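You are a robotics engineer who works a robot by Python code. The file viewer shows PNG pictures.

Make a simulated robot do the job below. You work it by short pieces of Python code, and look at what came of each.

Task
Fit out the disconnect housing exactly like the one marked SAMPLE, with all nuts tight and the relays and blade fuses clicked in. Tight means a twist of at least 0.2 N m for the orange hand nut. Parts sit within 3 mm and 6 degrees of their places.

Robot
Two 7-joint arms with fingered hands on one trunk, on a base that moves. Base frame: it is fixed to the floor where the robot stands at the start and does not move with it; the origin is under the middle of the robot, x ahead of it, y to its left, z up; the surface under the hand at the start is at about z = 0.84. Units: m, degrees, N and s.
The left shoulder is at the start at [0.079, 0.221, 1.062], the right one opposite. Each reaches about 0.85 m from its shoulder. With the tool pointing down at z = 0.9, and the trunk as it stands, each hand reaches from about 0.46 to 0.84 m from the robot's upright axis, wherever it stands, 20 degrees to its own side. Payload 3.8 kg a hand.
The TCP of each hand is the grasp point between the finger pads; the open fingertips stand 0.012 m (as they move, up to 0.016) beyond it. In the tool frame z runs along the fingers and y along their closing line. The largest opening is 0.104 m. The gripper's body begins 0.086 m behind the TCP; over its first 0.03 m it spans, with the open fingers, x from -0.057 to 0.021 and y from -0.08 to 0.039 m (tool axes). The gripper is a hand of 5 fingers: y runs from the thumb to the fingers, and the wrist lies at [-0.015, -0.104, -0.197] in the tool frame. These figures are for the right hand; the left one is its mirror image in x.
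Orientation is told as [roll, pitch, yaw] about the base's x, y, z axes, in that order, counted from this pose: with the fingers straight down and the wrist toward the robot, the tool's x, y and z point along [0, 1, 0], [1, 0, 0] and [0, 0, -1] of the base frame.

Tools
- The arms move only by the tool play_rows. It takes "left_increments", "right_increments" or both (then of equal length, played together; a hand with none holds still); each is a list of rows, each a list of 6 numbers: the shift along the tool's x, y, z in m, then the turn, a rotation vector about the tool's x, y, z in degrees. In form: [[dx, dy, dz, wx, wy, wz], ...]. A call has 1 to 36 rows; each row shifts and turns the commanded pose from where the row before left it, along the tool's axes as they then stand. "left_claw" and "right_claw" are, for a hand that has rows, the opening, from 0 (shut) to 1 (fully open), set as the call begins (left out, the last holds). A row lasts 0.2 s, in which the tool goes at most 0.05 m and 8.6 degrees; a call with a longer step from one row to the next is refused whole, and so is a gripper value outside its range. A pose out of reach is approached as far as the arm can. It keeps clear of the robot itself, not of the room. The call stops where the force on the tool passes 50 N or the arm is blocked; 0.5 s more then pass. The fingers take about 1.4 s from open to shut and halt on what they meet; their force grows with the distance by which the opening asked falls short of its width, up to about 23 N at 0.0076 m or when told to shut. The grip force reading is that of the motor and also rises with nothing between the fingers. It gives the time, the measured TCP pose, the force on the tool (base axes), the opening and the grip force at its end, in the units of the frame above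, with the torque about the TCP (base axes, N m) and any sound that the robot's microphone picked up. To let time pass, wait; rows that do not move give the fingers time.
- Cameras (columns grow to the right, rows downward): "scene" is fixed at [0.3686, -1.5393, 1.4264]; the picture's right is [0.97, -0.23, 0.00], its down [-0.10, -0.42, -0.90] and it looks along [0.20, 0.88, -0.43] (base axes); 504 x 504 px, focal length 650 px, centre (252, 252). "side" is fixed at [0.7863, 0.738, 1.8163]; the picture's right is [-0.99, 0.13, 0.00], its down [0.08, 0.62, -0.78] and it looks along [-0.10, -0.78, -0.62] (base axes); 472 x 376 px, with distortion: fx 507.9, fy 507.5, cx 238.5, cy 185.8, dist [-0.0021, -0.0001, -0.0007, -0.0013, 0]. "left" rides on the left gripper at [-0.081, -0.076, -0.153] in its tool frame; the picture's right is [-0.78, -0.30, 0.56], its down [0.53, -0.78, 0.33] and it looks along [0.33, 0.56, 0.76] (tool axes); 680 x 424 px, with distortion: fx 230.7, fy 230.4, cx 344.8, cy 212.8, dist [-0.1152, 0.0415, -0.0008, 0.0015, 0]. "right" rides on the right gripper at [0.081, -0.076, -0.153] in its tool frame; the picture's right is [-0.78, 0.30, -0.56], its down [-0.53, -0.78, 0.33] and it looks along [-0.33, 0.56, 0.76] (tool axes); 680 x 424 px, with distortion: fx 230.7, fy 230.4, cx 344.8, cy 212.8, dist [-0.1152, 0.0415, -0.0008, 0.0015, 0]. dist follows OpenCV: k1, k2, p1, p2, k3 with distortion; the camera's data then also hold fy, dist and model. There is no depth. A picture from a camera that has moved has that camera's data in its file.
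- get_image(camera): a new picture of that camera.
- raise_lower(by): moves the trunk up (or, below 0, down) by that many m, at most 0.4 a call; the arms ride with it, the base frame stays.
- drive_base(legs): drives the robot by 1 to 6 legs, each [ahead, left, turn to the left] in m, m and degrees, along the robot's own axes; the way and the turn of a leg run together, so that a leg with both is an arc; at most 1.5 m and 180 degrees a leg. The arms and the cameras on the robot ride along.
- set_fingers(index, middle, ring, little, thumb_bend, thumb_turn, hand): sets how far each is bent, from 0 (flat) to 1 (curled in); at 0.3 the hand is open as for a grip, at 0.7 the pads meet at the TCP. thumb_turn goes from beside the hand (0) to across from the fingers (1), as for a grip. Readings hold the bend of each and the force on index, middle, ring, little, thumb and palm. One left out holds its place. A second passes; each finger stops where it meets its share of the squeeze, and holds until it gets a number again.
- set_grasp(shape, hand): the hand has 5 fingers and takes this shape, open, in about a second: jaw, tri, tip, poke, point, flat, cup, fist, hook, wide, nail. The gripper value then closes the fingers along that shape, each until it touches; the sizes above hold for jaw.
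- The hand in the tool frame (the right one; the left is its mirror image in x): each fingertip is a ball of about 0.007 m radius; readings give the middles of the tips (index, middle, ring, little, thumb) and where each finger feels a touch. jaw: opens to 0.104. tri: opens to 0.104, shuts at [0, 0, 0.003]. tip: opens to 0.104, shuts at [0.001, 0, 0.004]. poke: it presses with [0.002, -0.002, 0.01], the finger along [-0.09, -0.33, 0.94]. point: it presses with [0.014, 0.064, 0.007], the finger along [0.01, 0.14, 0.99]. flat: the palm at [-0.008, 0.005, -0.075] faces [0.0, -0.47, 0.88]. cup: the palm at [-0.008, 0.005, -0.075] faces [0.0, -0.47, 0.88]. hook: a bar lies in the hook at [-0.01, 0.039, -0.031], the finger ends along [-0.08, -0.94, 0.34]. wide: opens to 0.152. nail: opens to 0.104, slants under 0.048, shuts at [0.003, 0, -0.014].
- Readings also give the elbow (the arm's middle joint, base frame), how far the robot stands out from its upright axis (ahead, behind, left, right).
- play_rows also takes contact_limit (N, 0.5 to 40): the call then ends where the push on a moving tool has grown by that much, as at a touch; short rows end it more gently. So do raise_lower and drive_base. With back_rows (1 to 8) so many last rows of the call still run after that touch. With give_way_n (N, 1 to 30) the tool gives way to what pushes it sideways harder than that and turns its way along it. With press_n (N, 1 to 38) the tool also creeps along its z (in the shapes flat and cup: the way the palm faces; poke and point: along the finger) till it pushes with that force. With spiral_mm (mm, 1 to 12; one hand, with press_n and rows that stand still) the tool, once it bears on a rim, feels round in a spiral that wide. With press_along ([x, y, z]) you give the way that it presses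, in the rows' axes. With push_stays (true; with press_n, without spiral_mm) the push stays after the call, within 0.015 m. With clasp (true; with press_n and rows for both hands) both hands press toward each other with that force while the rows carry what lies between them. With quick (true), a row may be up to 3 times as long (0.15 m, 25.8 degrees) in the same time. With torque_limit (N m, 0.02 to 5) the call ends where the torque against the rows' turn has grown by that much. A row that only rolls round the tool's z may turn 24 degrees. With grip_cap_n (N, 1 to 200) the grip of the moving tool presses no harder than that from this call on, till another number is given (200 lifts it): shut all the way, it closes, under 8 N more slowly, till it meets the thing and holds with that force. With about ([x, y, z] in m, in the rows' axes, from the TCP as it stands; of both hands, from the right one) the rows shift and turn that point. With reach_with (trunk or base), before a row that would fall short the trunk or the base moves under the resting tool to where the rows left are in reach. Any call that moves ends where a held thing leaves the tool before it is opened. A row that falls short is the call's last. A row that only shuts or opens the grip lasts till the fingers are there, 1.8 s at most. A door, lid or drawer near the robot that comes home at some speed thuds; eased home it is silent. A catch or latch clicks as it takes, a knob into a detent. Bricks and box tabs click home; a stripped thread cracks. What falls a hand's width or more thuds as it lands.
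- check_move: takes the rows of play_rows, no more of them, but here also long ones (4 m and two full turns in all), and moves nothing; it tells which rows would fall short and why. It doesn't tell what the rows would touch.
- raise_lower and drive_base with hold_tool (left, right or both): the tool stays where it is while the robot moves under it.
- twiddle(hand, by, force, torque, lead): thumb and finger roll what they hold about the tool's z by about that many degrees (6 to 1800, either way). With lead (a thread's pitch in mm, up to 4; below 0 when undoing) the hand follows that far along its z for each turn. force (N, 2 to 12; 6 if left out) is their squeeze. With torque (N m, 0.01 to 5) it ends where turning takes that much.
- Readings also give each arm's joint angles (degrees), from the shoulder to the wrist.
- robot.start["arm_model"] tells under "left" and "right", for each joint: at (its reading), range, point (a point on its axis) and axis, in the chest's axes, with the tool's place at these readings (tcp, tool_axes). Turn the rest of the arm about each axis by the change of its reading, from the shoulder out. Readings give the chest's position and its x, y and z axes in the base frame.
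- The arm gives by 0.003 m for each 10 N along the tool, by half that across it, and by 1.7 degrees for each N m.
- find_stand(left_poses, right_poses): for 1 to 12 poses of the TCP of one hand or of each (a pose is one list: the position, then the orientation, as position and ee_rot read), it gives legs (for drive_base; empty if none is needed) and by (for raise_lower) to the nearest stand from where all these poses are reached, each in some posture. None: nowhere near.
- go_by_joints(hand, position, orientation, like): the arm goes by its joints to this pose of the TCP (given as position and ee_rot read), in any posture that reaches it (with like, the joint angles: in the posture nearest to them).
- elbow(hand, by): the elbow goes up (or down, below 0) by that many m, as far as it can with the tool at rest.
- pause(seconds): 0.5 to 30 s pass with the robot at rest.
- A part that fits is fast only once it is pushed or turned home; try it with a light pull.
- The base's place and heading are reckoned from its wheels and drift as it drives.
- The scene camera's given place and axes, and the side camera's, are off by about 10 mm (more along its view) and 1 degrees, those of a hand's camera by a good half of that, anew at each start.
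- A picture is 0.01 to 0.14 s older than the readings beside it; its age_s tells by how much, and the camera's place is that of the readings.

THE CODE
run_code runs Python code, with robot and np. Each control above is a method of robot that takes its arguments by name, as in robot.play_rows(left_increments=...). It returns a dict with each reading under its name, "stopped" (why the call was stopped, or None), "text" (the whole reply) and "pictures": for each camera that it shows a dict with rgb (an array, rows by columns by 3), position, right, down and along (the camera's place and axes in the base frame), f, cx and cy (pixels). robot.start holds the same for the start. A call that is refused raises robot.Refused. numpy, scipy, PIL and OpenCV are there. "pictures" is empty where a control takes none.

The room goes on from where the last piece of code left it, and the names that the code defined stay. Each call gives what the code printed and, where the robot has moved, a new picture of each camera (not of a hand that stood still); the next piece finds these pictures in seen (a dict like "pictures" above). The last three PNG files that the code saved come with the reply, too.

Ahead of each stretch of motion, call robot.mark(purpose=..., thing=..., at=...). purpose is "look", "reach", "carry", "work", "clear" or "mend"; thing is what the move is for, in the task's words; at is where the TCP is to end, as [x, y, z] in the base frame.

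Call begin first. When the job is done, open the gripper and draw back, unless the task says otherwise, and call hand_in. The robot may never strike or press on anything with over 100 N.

Request:
begin()

```text
The code runs in /workdir/runs/start0.
t: 0.0
left_position: [0.5131, 0.0234, 1.17]
left_ee_rot: [-0.1, -0.1, 0.0]
left_ft_force: [-0.1, 0.2, 0.0]
left_ft_torque: [-0.02, 0.03, -0.01]
left_width: 0.1038
left_gripper_force: 0.0
left_shape: jaw
left_bend: [0.3, 0.3, 0.3, 0.3, 0.3, 0.97]
left_finger forces: [0.0, 0.0, 0.0, 0.0, 0.0, 0.0]
left_fingertips: [[-0.0057, 0.0587, 0.0031], [0.011, 0.0588, 0.0036], [0.0281, 0.0604, -0.0003], [0.0427, 0.0576, -0.019], [-0.001, -0.059, 0.0023]]
left_joint angles: [120.8, 17.9, -56.4, 88.8, 68.1, -115.2, 60.3]
left_elbow: [0.3469, 0.2905, 1.1582]
right_position: [0.4655, -0.3728, 1.1714]
right_ee_rot: [0.0, 0.0, 0.0]
right_ft_force: [-0.6, -0.3, -1.1]
right_ft_torque: [-0.01, 0.01, -0.02]
right_width: 0.1039
right_gripper_force: 0.2
right_shape: jaw
right_bend: [0.3, 0.3, 0.3, 0.3, 0.3, 0.97]
right_finger forces: [0.0, 0.1, 0.0, 0.0, 0.1, 0.0]
right_fingertips: [[0.0062, 0.0587, 0.0027], [-0.0113, 0.0592, 0.0042], [-0.0277, 0.0588, -0.0001], [-0.043, 0.0575, -0.0188], [0.0004, -0.0586, 0.0022]]
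right_joint angles: [19.5, 115.2, 30.5, 98.9, 110.6, -83.4, 20.8]
right_elbow: [0.0933, -0.4794, 1.2022]
trunk travel left (down, up): [-0.15, 0.306]
robot x, y, heading: [0.0023, 0.0003, 0.1]
stands out: [0.589, 0.316, 0.363, 0.553]
chest position: [0.0409, -0.0011, 1.0721]
chest axes: [[0.97, 0.0, -0.243], [0.0, 1.0, 0.0001], [0.243, -0.0001, 0.97]]
at 0 s; pictures: scene, right, left, side
```

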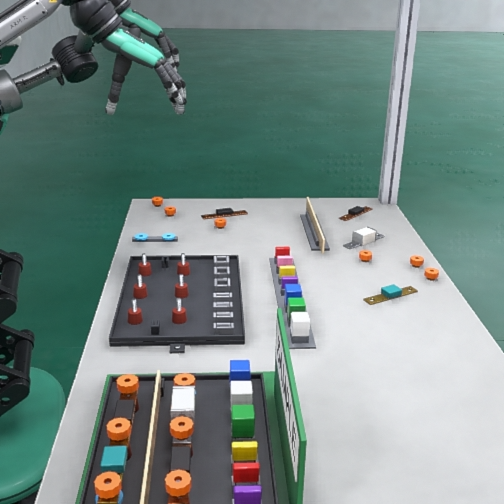

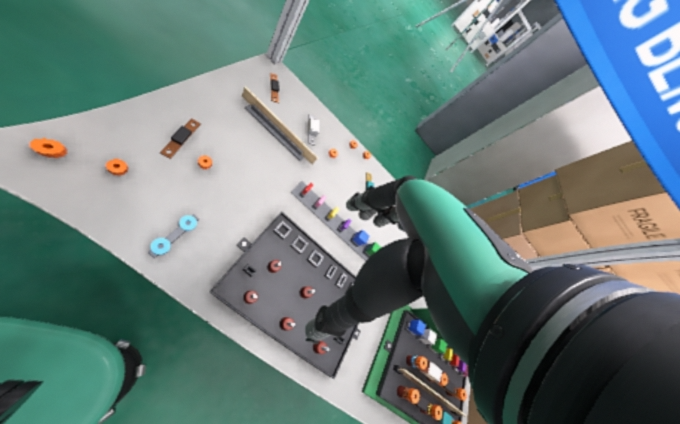

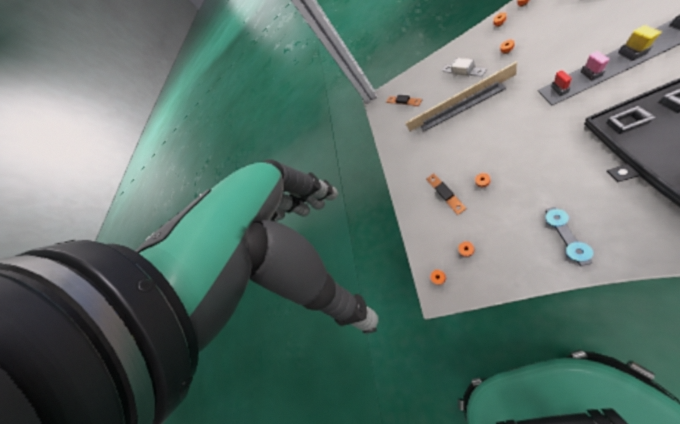

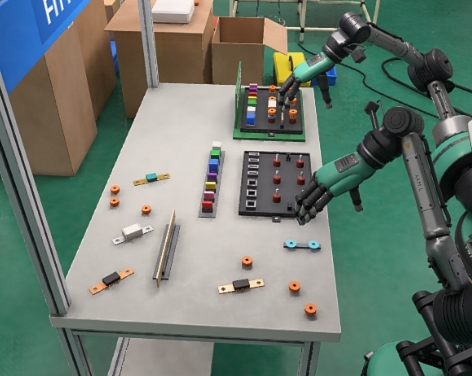

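```python
import numpy as np, cv2, json, os
from PIL import Image
S=robot.start
print([k for k in S.keys()])
for c,p in S['pictures'].items():
    print(c,{k:(v if k!='rgb' else v.shape) for k,v in p.items()})
print(json.dumps(S['arm_model'],default=lambda x:np.asarray(x).tolist()))
def crop(p,box,scale,name):
    im=Image.fromarray(p['rgb']).crop(box)
    im=im.resize((int(im.width*scale),int(im.height*scale)),Image.BICUBIC)
    im.save(name)
P=S['pictures']
crop(P['scene'],(80,180,460,504),3.5,'a.png')
crop(P['side'],(60,50,350,340),4.5,'b.png')
crop(P['right'],(190,160,490,424),4.5,'c.png')
print(os.listdir('.'))
```

```text
['stopped', 'text', 't', 'left_position', 'left_ee_rot', 'left_ft_force', 'left_ft_torque', 'left_width', 'left_gripper_force', 'left_shape', 'left_bend', 'left_finger forces', 'left_fingertips', 'left_joint angles', 'left_elbow', 'right_position', 'right_ee_rot', 'right_ft_force', 'right_ft_torque', 'right_width', 'right_gripper_force', 'right_shape', 'right_bend', 'right_finger forces', 'right_fingertips', 'right_joint angles', 'right_elbow', 'trunk travel left (down, up)', 'robot x, y, heading', 'stands out', 'chest position', 'chest axes', 'pictures', 'arm_model']
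scene {'position': array([ 0.3686, -1.5393,  1.4264]), 'right': array([ 0.9741, -0.2262,  0.    ]), 'down': array([-0.0965, -0.4156, -0.9044]), 'along': array([ 0.2046,  0.881 , -0.4266]), 'f': 650.1, 'cx': 252.0, 'cy': 252.0, 'age_s': 0.077, 'rgb': (504, 504, 3)}
right {'position': array([ 0.3878, -0.2923,  1.3243]), 'right': array([ 0.2964, -0.7764,  0.5562]), 'down': array([-0.7765, -0.535 , -0.3329]), 'along': array([ 0.556 , -0.3333, -0.7615]), 'f': 230.7, 'cx': 344.8, 'cy': 212.8, 'fy': 230.4, 'dist': array([-0.1152,  0.0415, -0.0008,  0.0015,  0.    ]), 'model': 'radial', 'age_s': 0.017, 'rgb': (424, 680, 3)}
left {'position': array([ 0.4365, -0.0587,  1.3244]), 'right': array([-0.2955, -0.7758, -0.5575]), 'down': array([-0.7764,  0.535 , -0.3331]), 'along': array([ 0.5566,  0.3344, -0.7605]), 'f': 230.7, 'cx': 344.8, 'cy': 212.8, 'fy': 230.4, 'dist': array([-0.1152,  0.0415, -0.0008,  0.0015,  0.    ]), 'model': 'radial', 'age_s': 0.049, 'rgb': (424, 680, 3)}
side {'position': array([0.7863, 0.738 , 1.8163]), 'right': array([-0.992 ,  0.1264,  0.    ]), 'down': array([ 0.0785,  0.6157, -0.784 ]), 'along': array([-0.0991, -0.7778, -0.6207]), 'f': 507.9, 'cx': 238.5, 'cy': 185.8, 'fy': 507.5, 'dist': array([-0.0021, -0.0001, -0.0007, -0.0013,  0.    ]), 'model': 'radial', 'age_s': 0.115, 'rgb': (376, 472, 3)}
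{"left": {"at": [120.84, 17.9, -56.35, 88.84, 68.13, -115.17, 60.27], "range": [[-66.0, 170.0], [-23.0, 147.0], [-147.0, 147.0], [2.0, 144.0], [-164.0, 164.0], [-115.0, 115.0], [-172.0, 172.0]], "point": [[0.0396, 0.1522, 0.0002], [0.0396, 0.2212, 0.0002], [0.1112, 0.2481, 0.0429], [0.2763, 0.2875, 0.1606], [0.2955, 0.2146, 0.2394], [0.2848, 0.0394, 0.377], [0.3275, 0.0394, 0.3424]], "axis": [[0.0, -1.0, 0.0001], [-0.5128, 0.0001, 0.8585], [-0.817, -0.3073, -0.488], [0.5731, -0.5274, -0.6273], [0.048, 0.7857, -0.6167], [-0.5458, -0.4965, -0.675], [-0.7775, -0.0002, 0.6288]], "slides": [false, false, false, false, false, false, false], "tcp": [0.4339, 0.0244, 0.211], "tool_axes": [[-0.0006, 1.0, -0.0004], [0.9701, 0.0006, 0.2425], [0.2425, -0.0002, -0.9701]]}, "right": {"at": [19.46, 115.18, 30.51, 98.87, 110.58, -83.41, 20.81], "range": [[-66.0, 170.0], [-23.0, 147.0], [-147.0, 147.0], [2.0, 144.0], [-164.0, 164.0], [-115.0, 115.0], [-172.0, 172.0]], "point": [[0.0396, -0.152, 0.0002], [0.0396, -0.221, 0.0002], [0.0272, -0.3003, 0.0354], [0.0177, -0.4789, 0.1387], [0.0872, -0.4673, 0.2219], [0.2373, -0.3886, 0.3669], [0.2801, -0.3885, 0.3323]], "axis": [[0.0, -1.0, 0.0001], [-0.9428, 0.0, -0.3334], [-0.1419, -0.9049, 0.4012], [-0.7386, 0.3666, 0.5658], [0.673, 0.353, 0.6499], [0.2236, -0.9347, 0.2762], [0.7776, 0.0002, -0.6287]], "slides": [false, false, false, false, false, false, false], "tcp": [0.3865, -0.3735, 0.2008], "tool_axes": [[-0.0002, 1.0, 0.0], [0.9701, 0.0002, 0.2427], [0.2427, 0.0001, -0.9701]]}}
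['now.json', '.link', '.new', 'a.png', '.mark', 'c.png', '.shown', 'printed.txt', 'pics', 'b.png']
at 0 s; pictures: a.png, b.png, c.png
```

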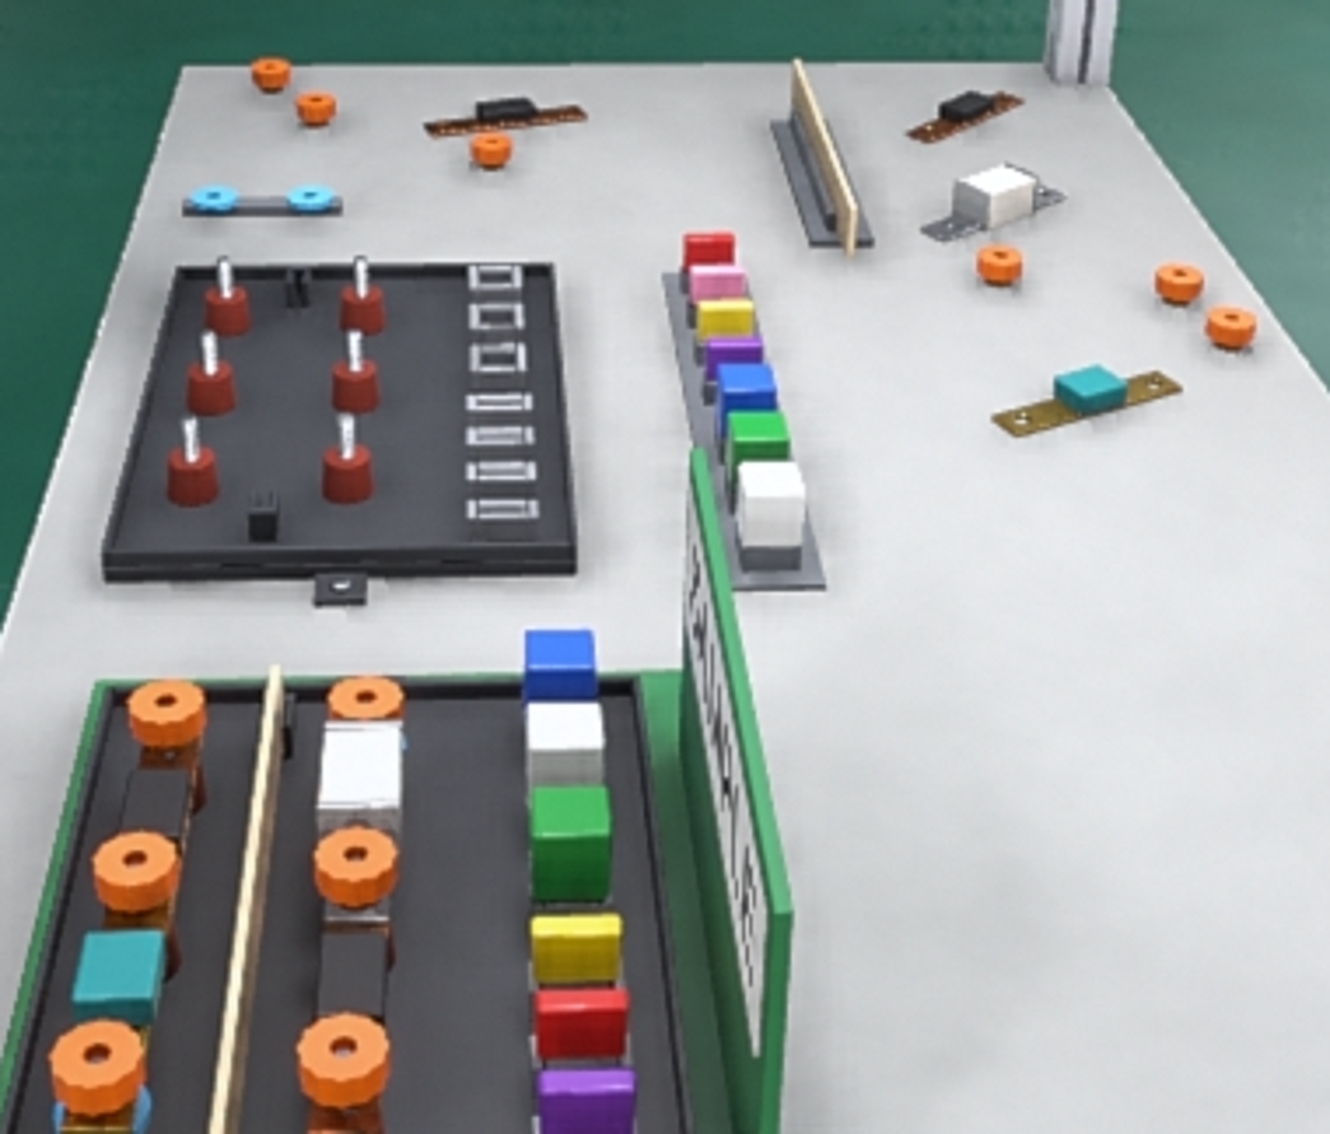

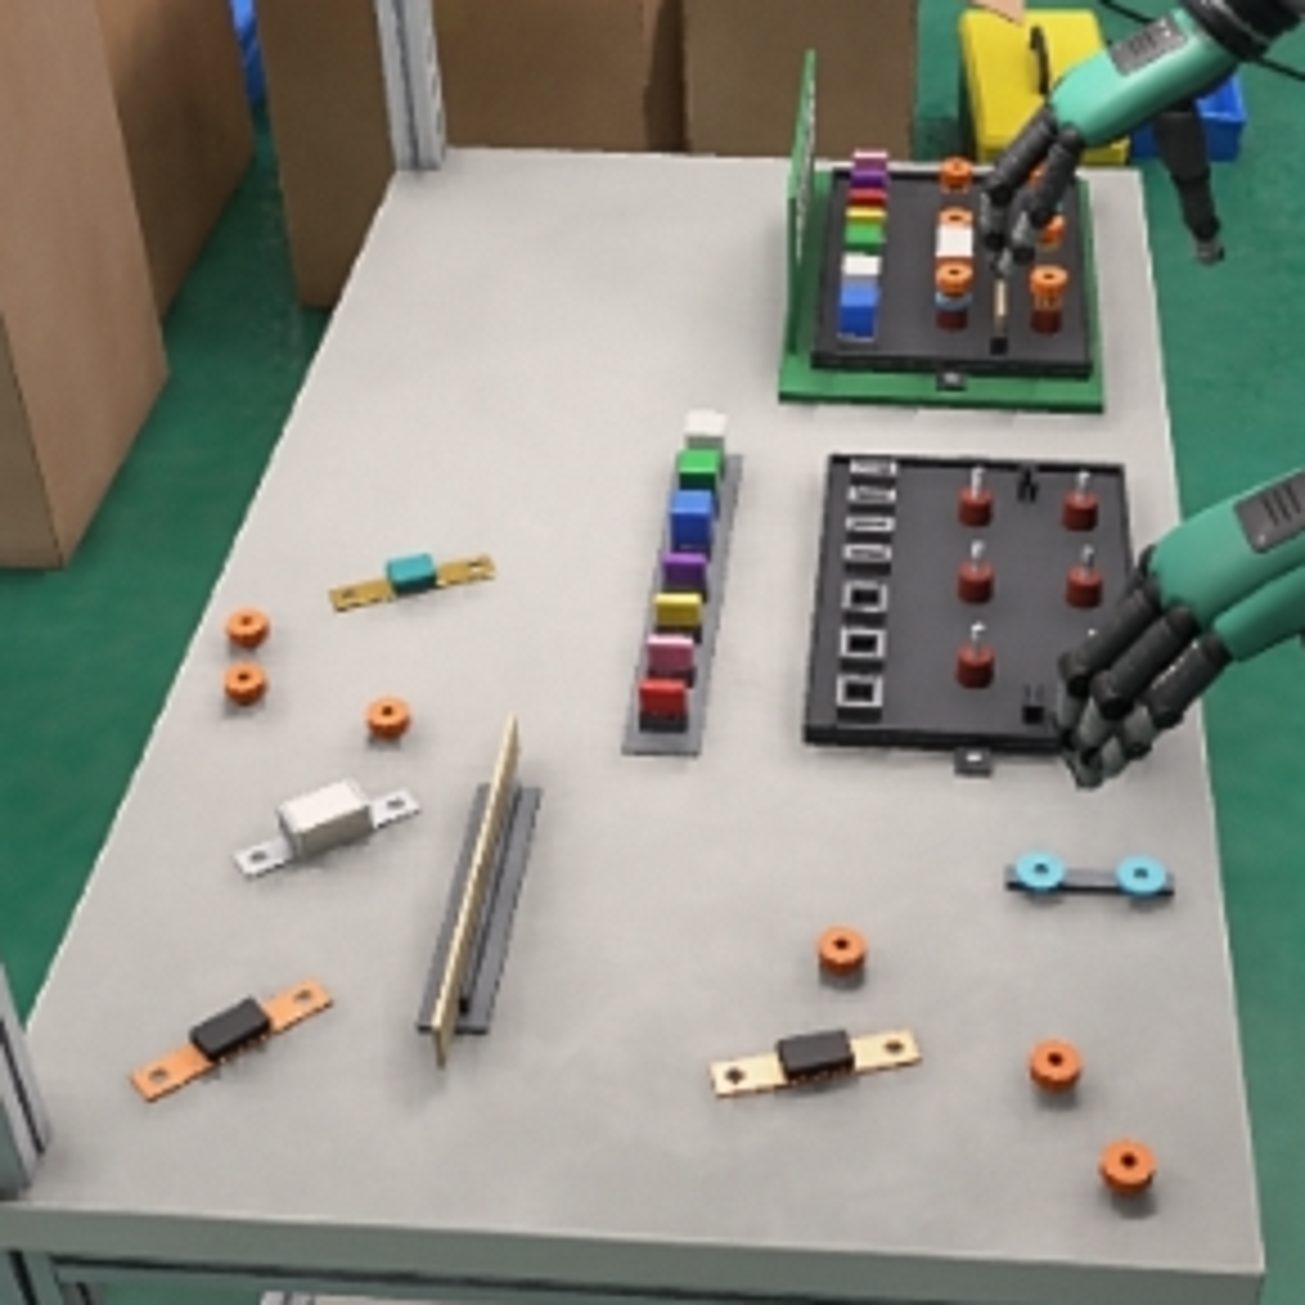

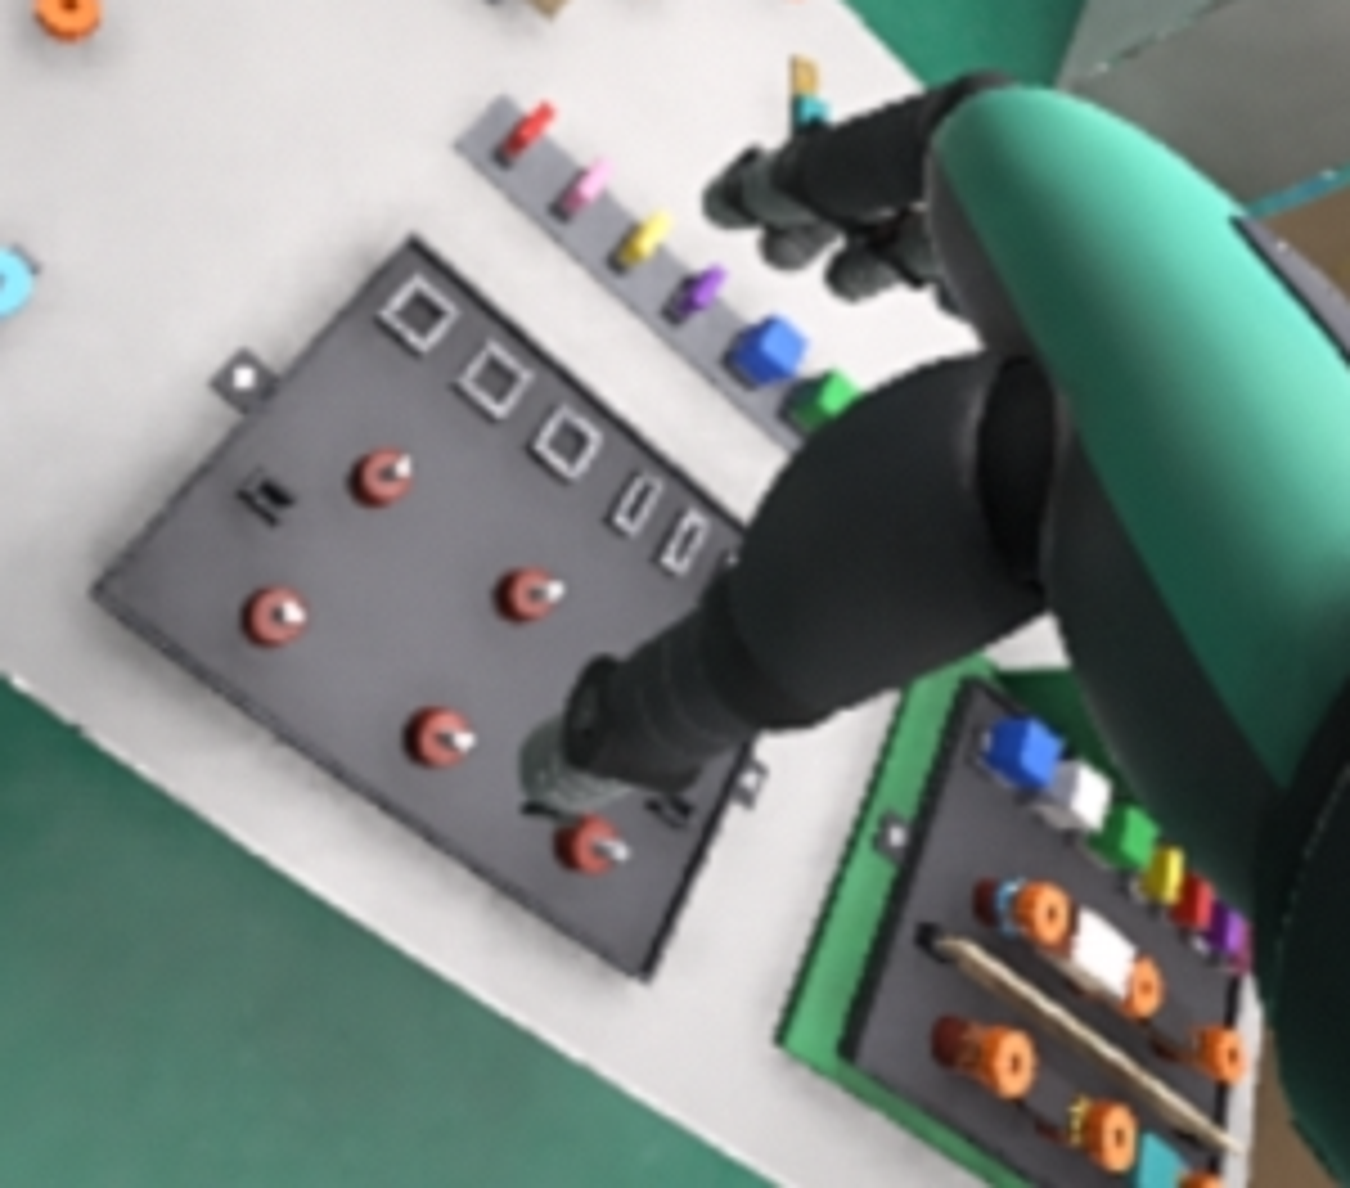

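```python
def grab(cam,n=6):
    ps=[]
    for i in range(n):
        r=robot.get_image(camera=cam)
        ps.append(r['pictures'][cam] if 'pictures' in r else r)
    p=dict(ps[-1]); 
    st=np.array([q['rgb'].astype(float) for q in ps])
    p['rgb']=np.clip(st.mean(0)+0.5,0,255).astype(np.uint8); p['sd']=st.std(0).mean()
    return p
P0={c:grab(c,8) for c in ['scene','side','right','left']}
for c in P0: print(c,P0[c]['sd'])
crop(P0['scene'],(80,350,290,504),6.5,'a.png')
crop(P0['side'],(225,70,325,150),12,'b.png')
crop(P0['right'],(355,300,485,424),9,'c.png')
```

```text
scene 0.6899602572592459
side 0.6914514997565951
right 4.112582365748914
left 4.962718788031477
at 0 s; pictures: a.png, b.png, c.png
```

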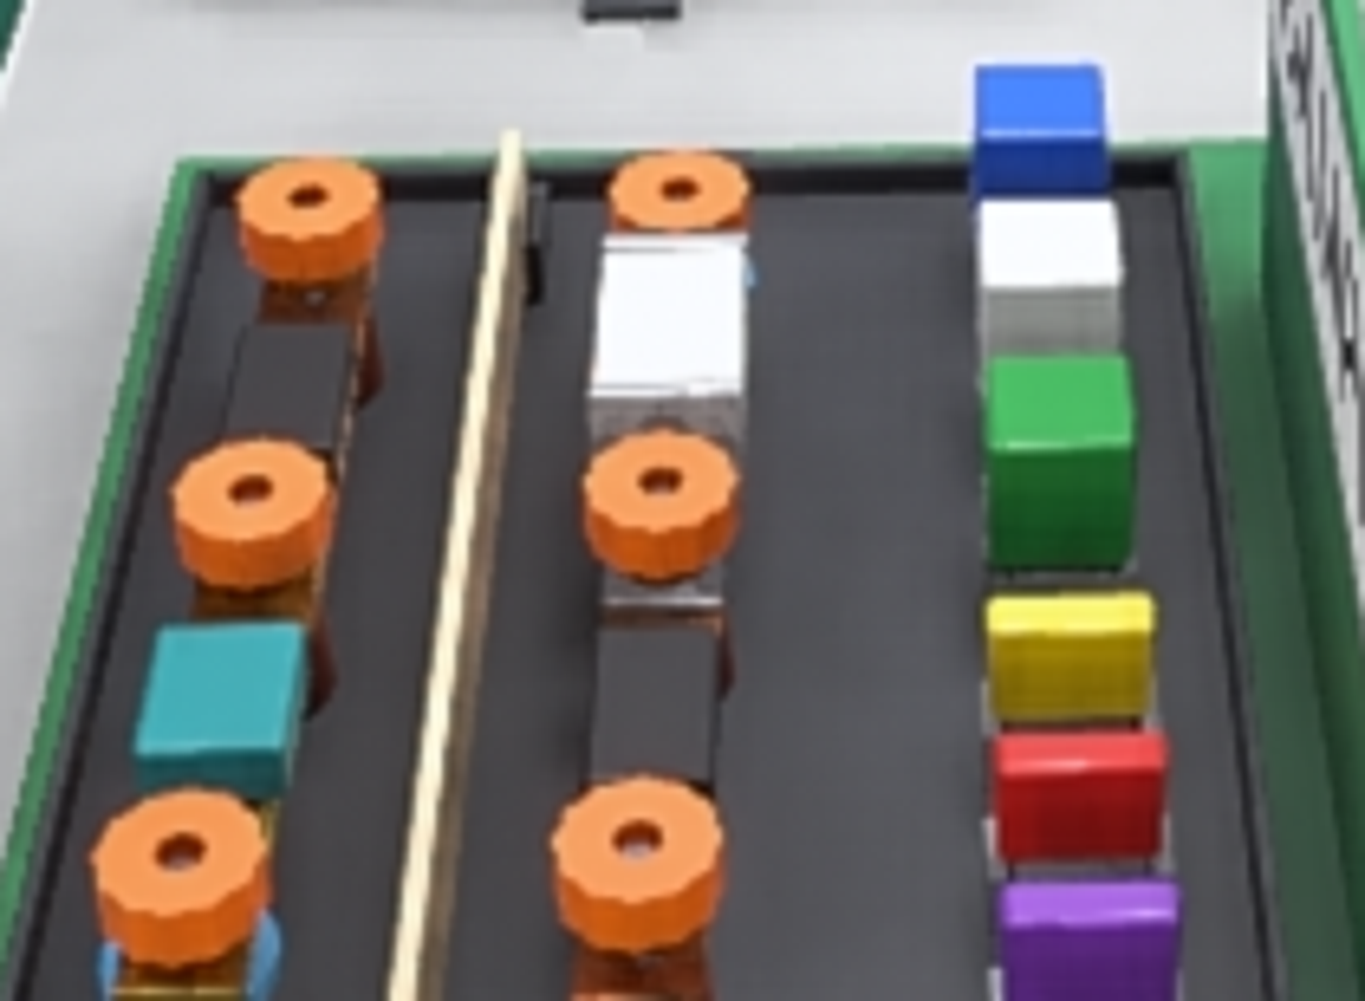

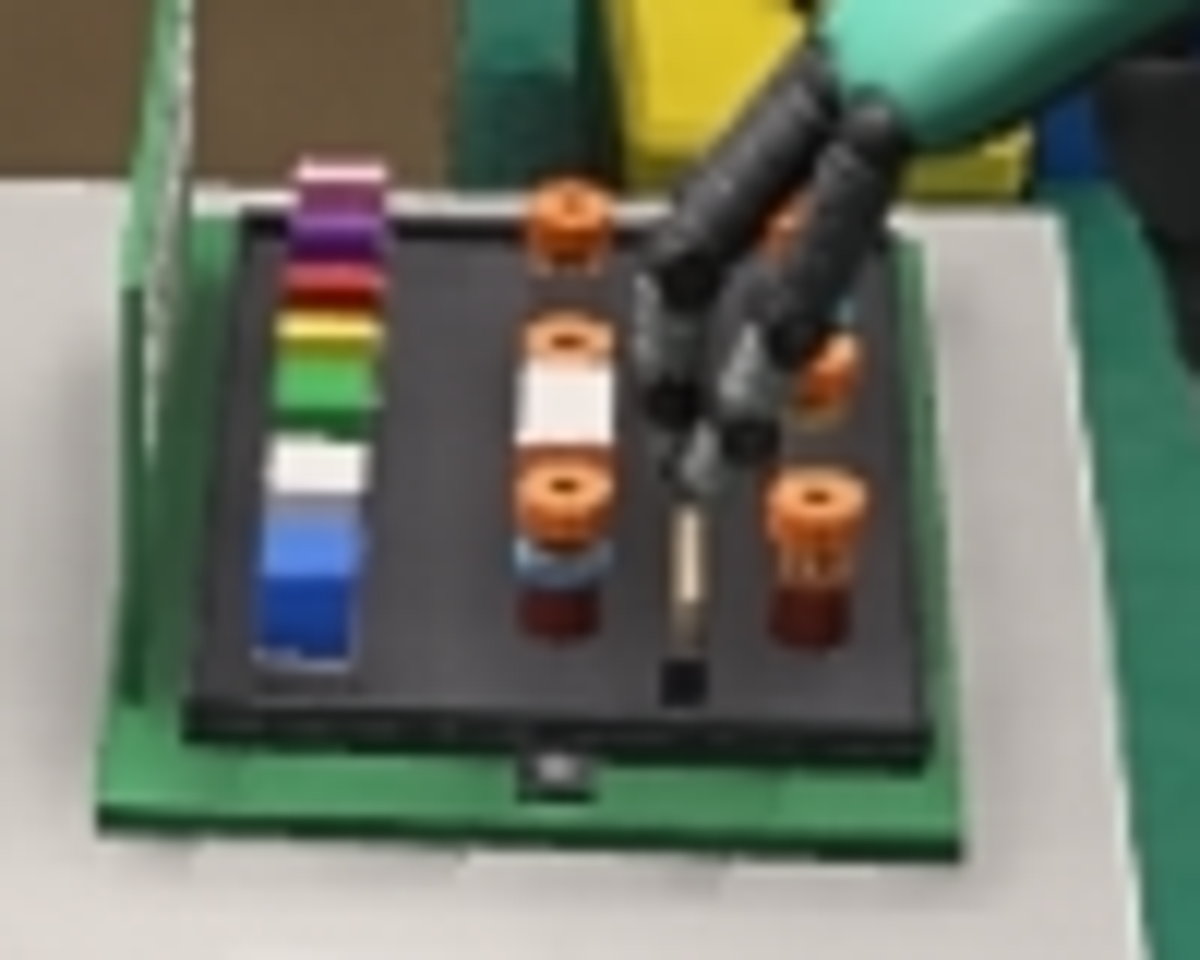

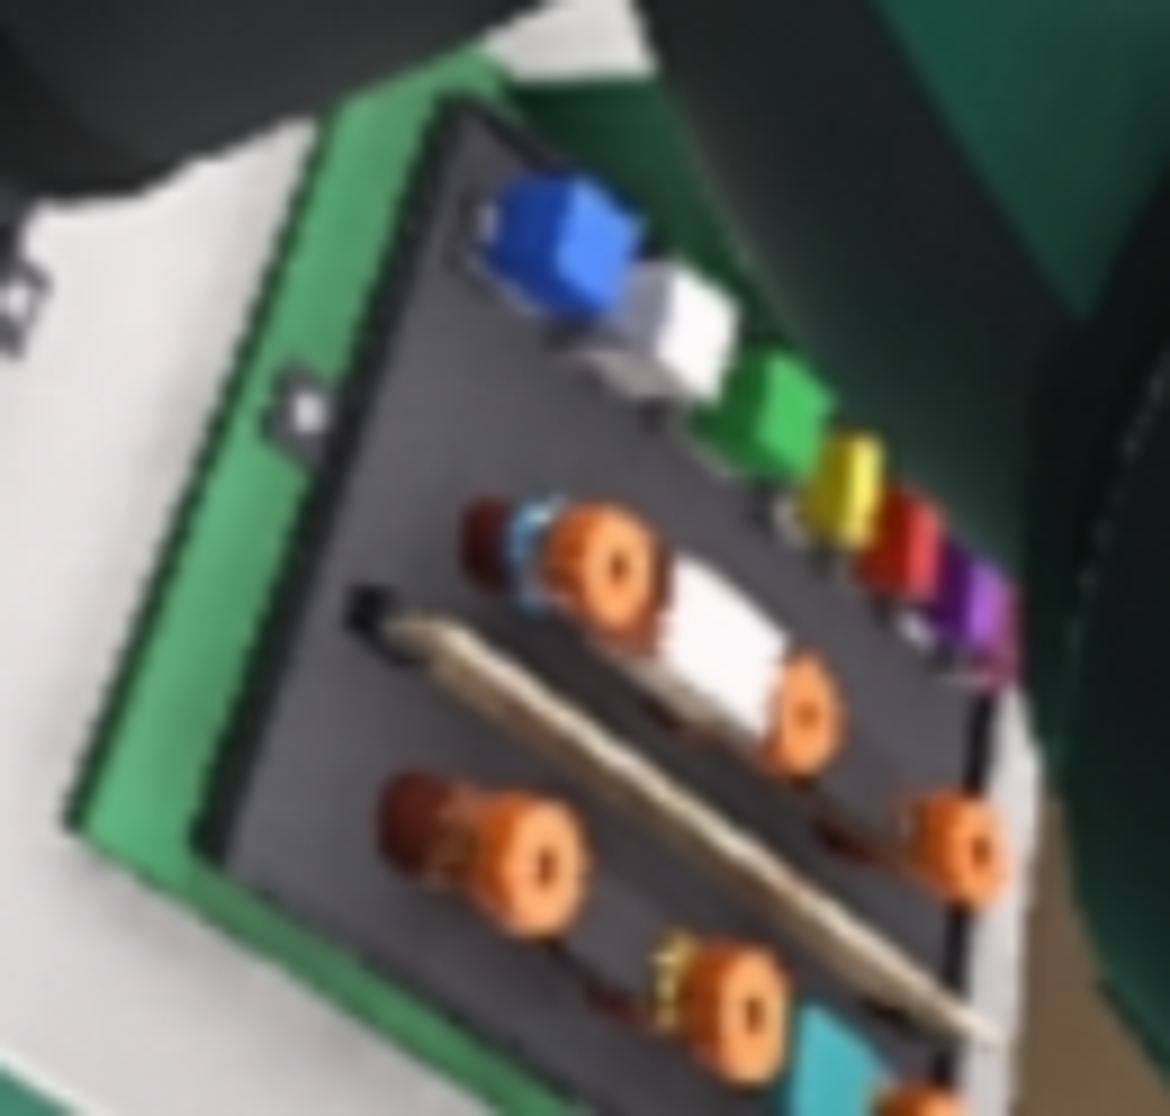

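```python
lib='''
import numpy as np, cv2
from PIL import Image
from scipy.spatial.transform import Rotation as Rot
from scipy.optimize import least_squares
def camRM(p):
    M=np.array([p['right'],p['down'],p['along']],float)
    U,_,Vt=np.linalg.svd(M); return U@Vt
def proj(p,X):
    X=np.asarray(X,float); c=(X-np.asarray(p['position']))@camRM(p).T
    x=c[...,0]/c[...,2]; y=c[...,1]/c[...,2]
    d=p.get('dist',np.zeros(5)); r2=x*x+y*y
    k=1+d[0]*r2+d[1]*r2*r2
    xd=x*k+2*d[2]*x*y+d[3]*(r2+2*x*x); yd=y*k+d[2]*(r2+2*y*y)+2*d[3]*x*y
    return np.stack([p['f']*xd+p['cx'],p.get('fy',p['f'])*yd+p['cy']],-1)
def ray(p,uv):
    uv=np.asarray(uv,float)
    xd=(uv[...,0]-p['cx'])/p['f']; yd=(uv[...,1]-p['cy'])/p.get('fy',p['f'])
    d=p.get('dist',np.zeros(5)); x=xd.copy(); y=yd.copy()
    for i in range(40):
        r2=x*x+y*y; k=1+d[0]*r2+d[1]*r2*r2
        x,y=(xd-2*d[2]*x*y-d[3]*(r2+2*x*x))/k,(yd-d[2]*(r2+2*y*y)-2*d[3]*x*y)/k
    v=np.stack([x,y,np.ones_like(x)],-1)@camRM(p)
    return v/np.linalg.norm(v,axis=-1,keepdims=True)
def onz(p,uv,z):
    v=ray(p,uv); o=np.asarray(p['position']); t=(z-o[2])/v[...,2]
    return o+v*t[...,None] if v.ndim>1 else o+v*t
def tri(obs):
    A=np.zeros((3,3)); b=np.zeros(3)
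    for p,uv in obs:
        v=ray(p,uv); M=np.eye(3)-np.outer(v,v); A+=M; b+=M@np.asarray(p['position'])
    X=np.linalg.solve(A,b)
    r=least_squares(lambda X:np.concatenate([proj(p,X)-uv for p,uv in obs]),X)
    return r.x,r.fun
def topview(p,xr,yr,z,res=0.001):
    # up = +x, left = +y
    xs=np.arange(xr[1],xr[0],-res); ys=np.arange(yr[1],yr[0],-res)
    X,Y=np.meshgrid(xs,ys,indexing='ij'); W=np.stack([X,Y,np.full_like(X,z)],-1)
    uv=proj(p,W).astype(np.float32)
    return cv2.remap(p['rgb'],uv[...,0].copy(),uv[...,1].copy(),cv2.INTER_CUBIC)
def zoom(p,c,half,scale,marks=(),grid=True):
    hw,hh=(half,half) if np.isscalar(half) else half
    u0=int(round(c[0]))-hw; v0=int(round(c[1]))-hh
    W=int(2*hw*scale); H=int(2*hh*scale)
    U,V=np.meshgrid(u0+np.arange(W)/scale,v0+np.arange(H)/scale)
    im=cv2.remap(p['rgb'],U.astype(np.float32),V.astype(np.float32),cv2.INTER_CUBIC)
    if grid:
        st=5 if scale>=9 else (10 if scale>=4.5 else 20)
        for u in range((u0//st+1)*st,u0+2*hw,st):
            x=int((u-u0)*scale); cv2.line(im,(x,0),(x,8),(255,255,0),1); cv2.putText(im,str(u),(x-12,20),0,0.4,(255,255,0),1)
        for v in range((v0//st+1)*st,v0+2*hh,st):
            y=int((v-v0)*scale); cv2.line(im,(0,y),(8,y),(255,255,0),1); cv2.putText(im,str(v),(10,y+4),0,0.4,(255,255,0),1)
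    for m in marks:
        m=np.asarray(m)
        if m.ndim==1:
            x=int(round((m[0]-u0)*scale)); y=int(round((m[1]-v0)*scale)); cv2.drawMarker(im,(x,y),(0,255,0),0,9,1)
        else:
            cv2.polylines(im,[np.round((m-[u0,v0])*scale).astype(np.int32)],True,(0,255,0),1,cv2.LINE_AA)
    return im
def save(im,n): Image.fromarray(im).save(n)
R0=np.array([[0,1,0],[1,0,0],[0,0,-1.]]).T
def rpy2R(rpy): return Rot.from_euler('xyz',rpy,degrees=True).as_matrix()@R0
def R2rpy(R): return Rot.from_matrix(R@R0.T).as_euler('xyz',degrees=True)
'''
open('lib.py','w').write(lib); exec(lib)
np.set_printoptions(precision=4,suppress=True,linewidth=160)
ims=[topview(P0[c],(0.3,1.1),(-1.0,0.15),0.84,0.001) for c in ['scene','side','right','left']]
for im in ims:
    for x in np.arange(0.3,1.11,0.1):
        r=int((1.1-x)/0.001); cv2.putText(im,'%.1f'%x,(0,r),0,0.5,(255,0,0),1); cv2.line(im,(0,r),(1150,r),(255,255,0),1)
    for y in np.arange(-1.0,0.15,0.1):
        c=int((0.15-y)/0.001); cv2.putText(im,'%.1f'%y,(c,12),0,0.5,(255,0,0),1); cv2.line(im,(c,0),(c,800),(255,255,0),1)
save(ims[0],'a.png'); save(ims[1],'b.png'); save(ims[2],'c.png')
```

```text
at 0 s; pictures: a.png, b.png, c.png
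```

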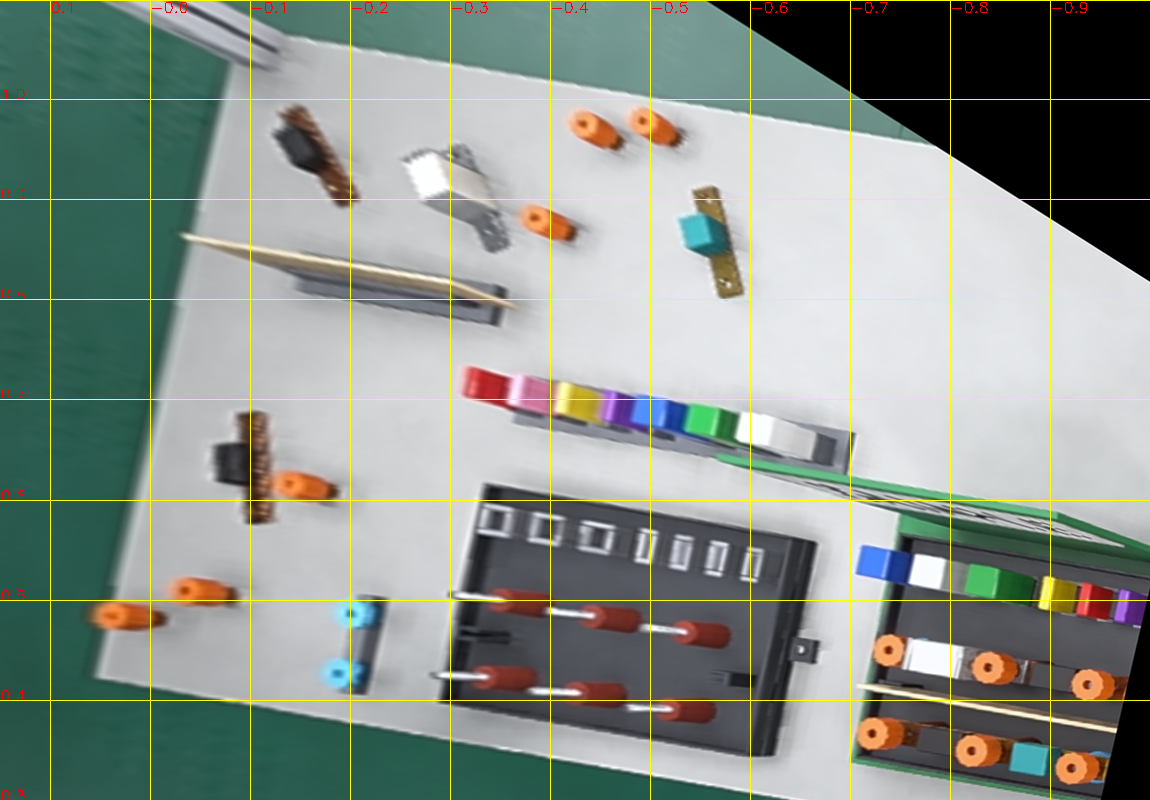

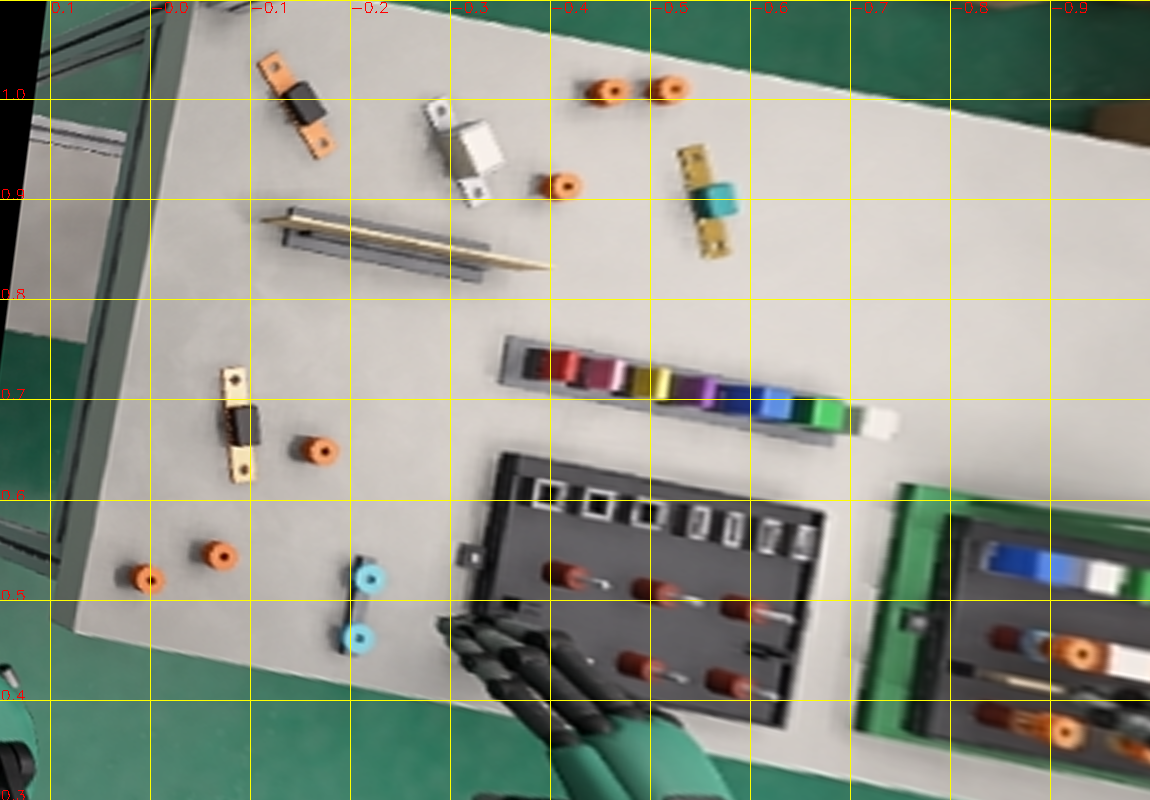

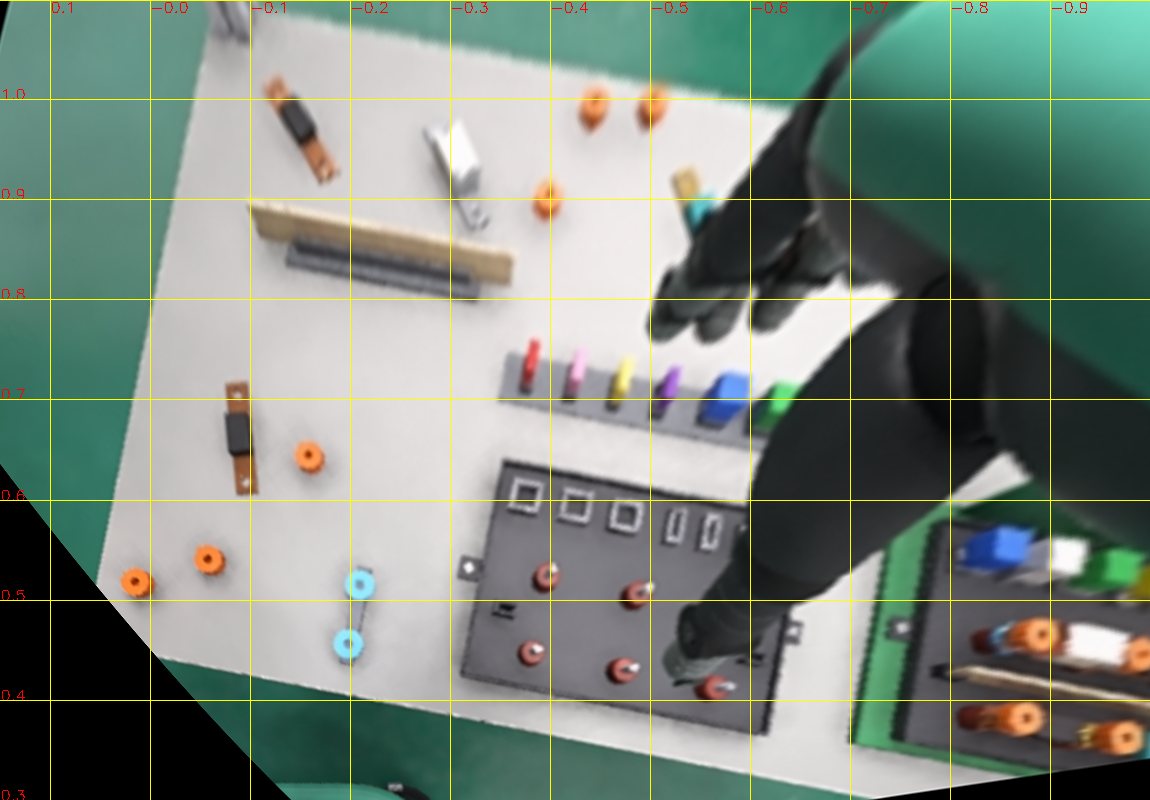

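```python
save(zoom(P0['scene'],(180,300),(78,58),9),'a.png')
save(zoom(P0['side'],(275,187),(45,42),13),'b.png')
save(zoom(P0['right'],(288,295),(82,88),7),'c.png')
```

```text
at 0 s; pictures: a.png, b.png, c.png
```

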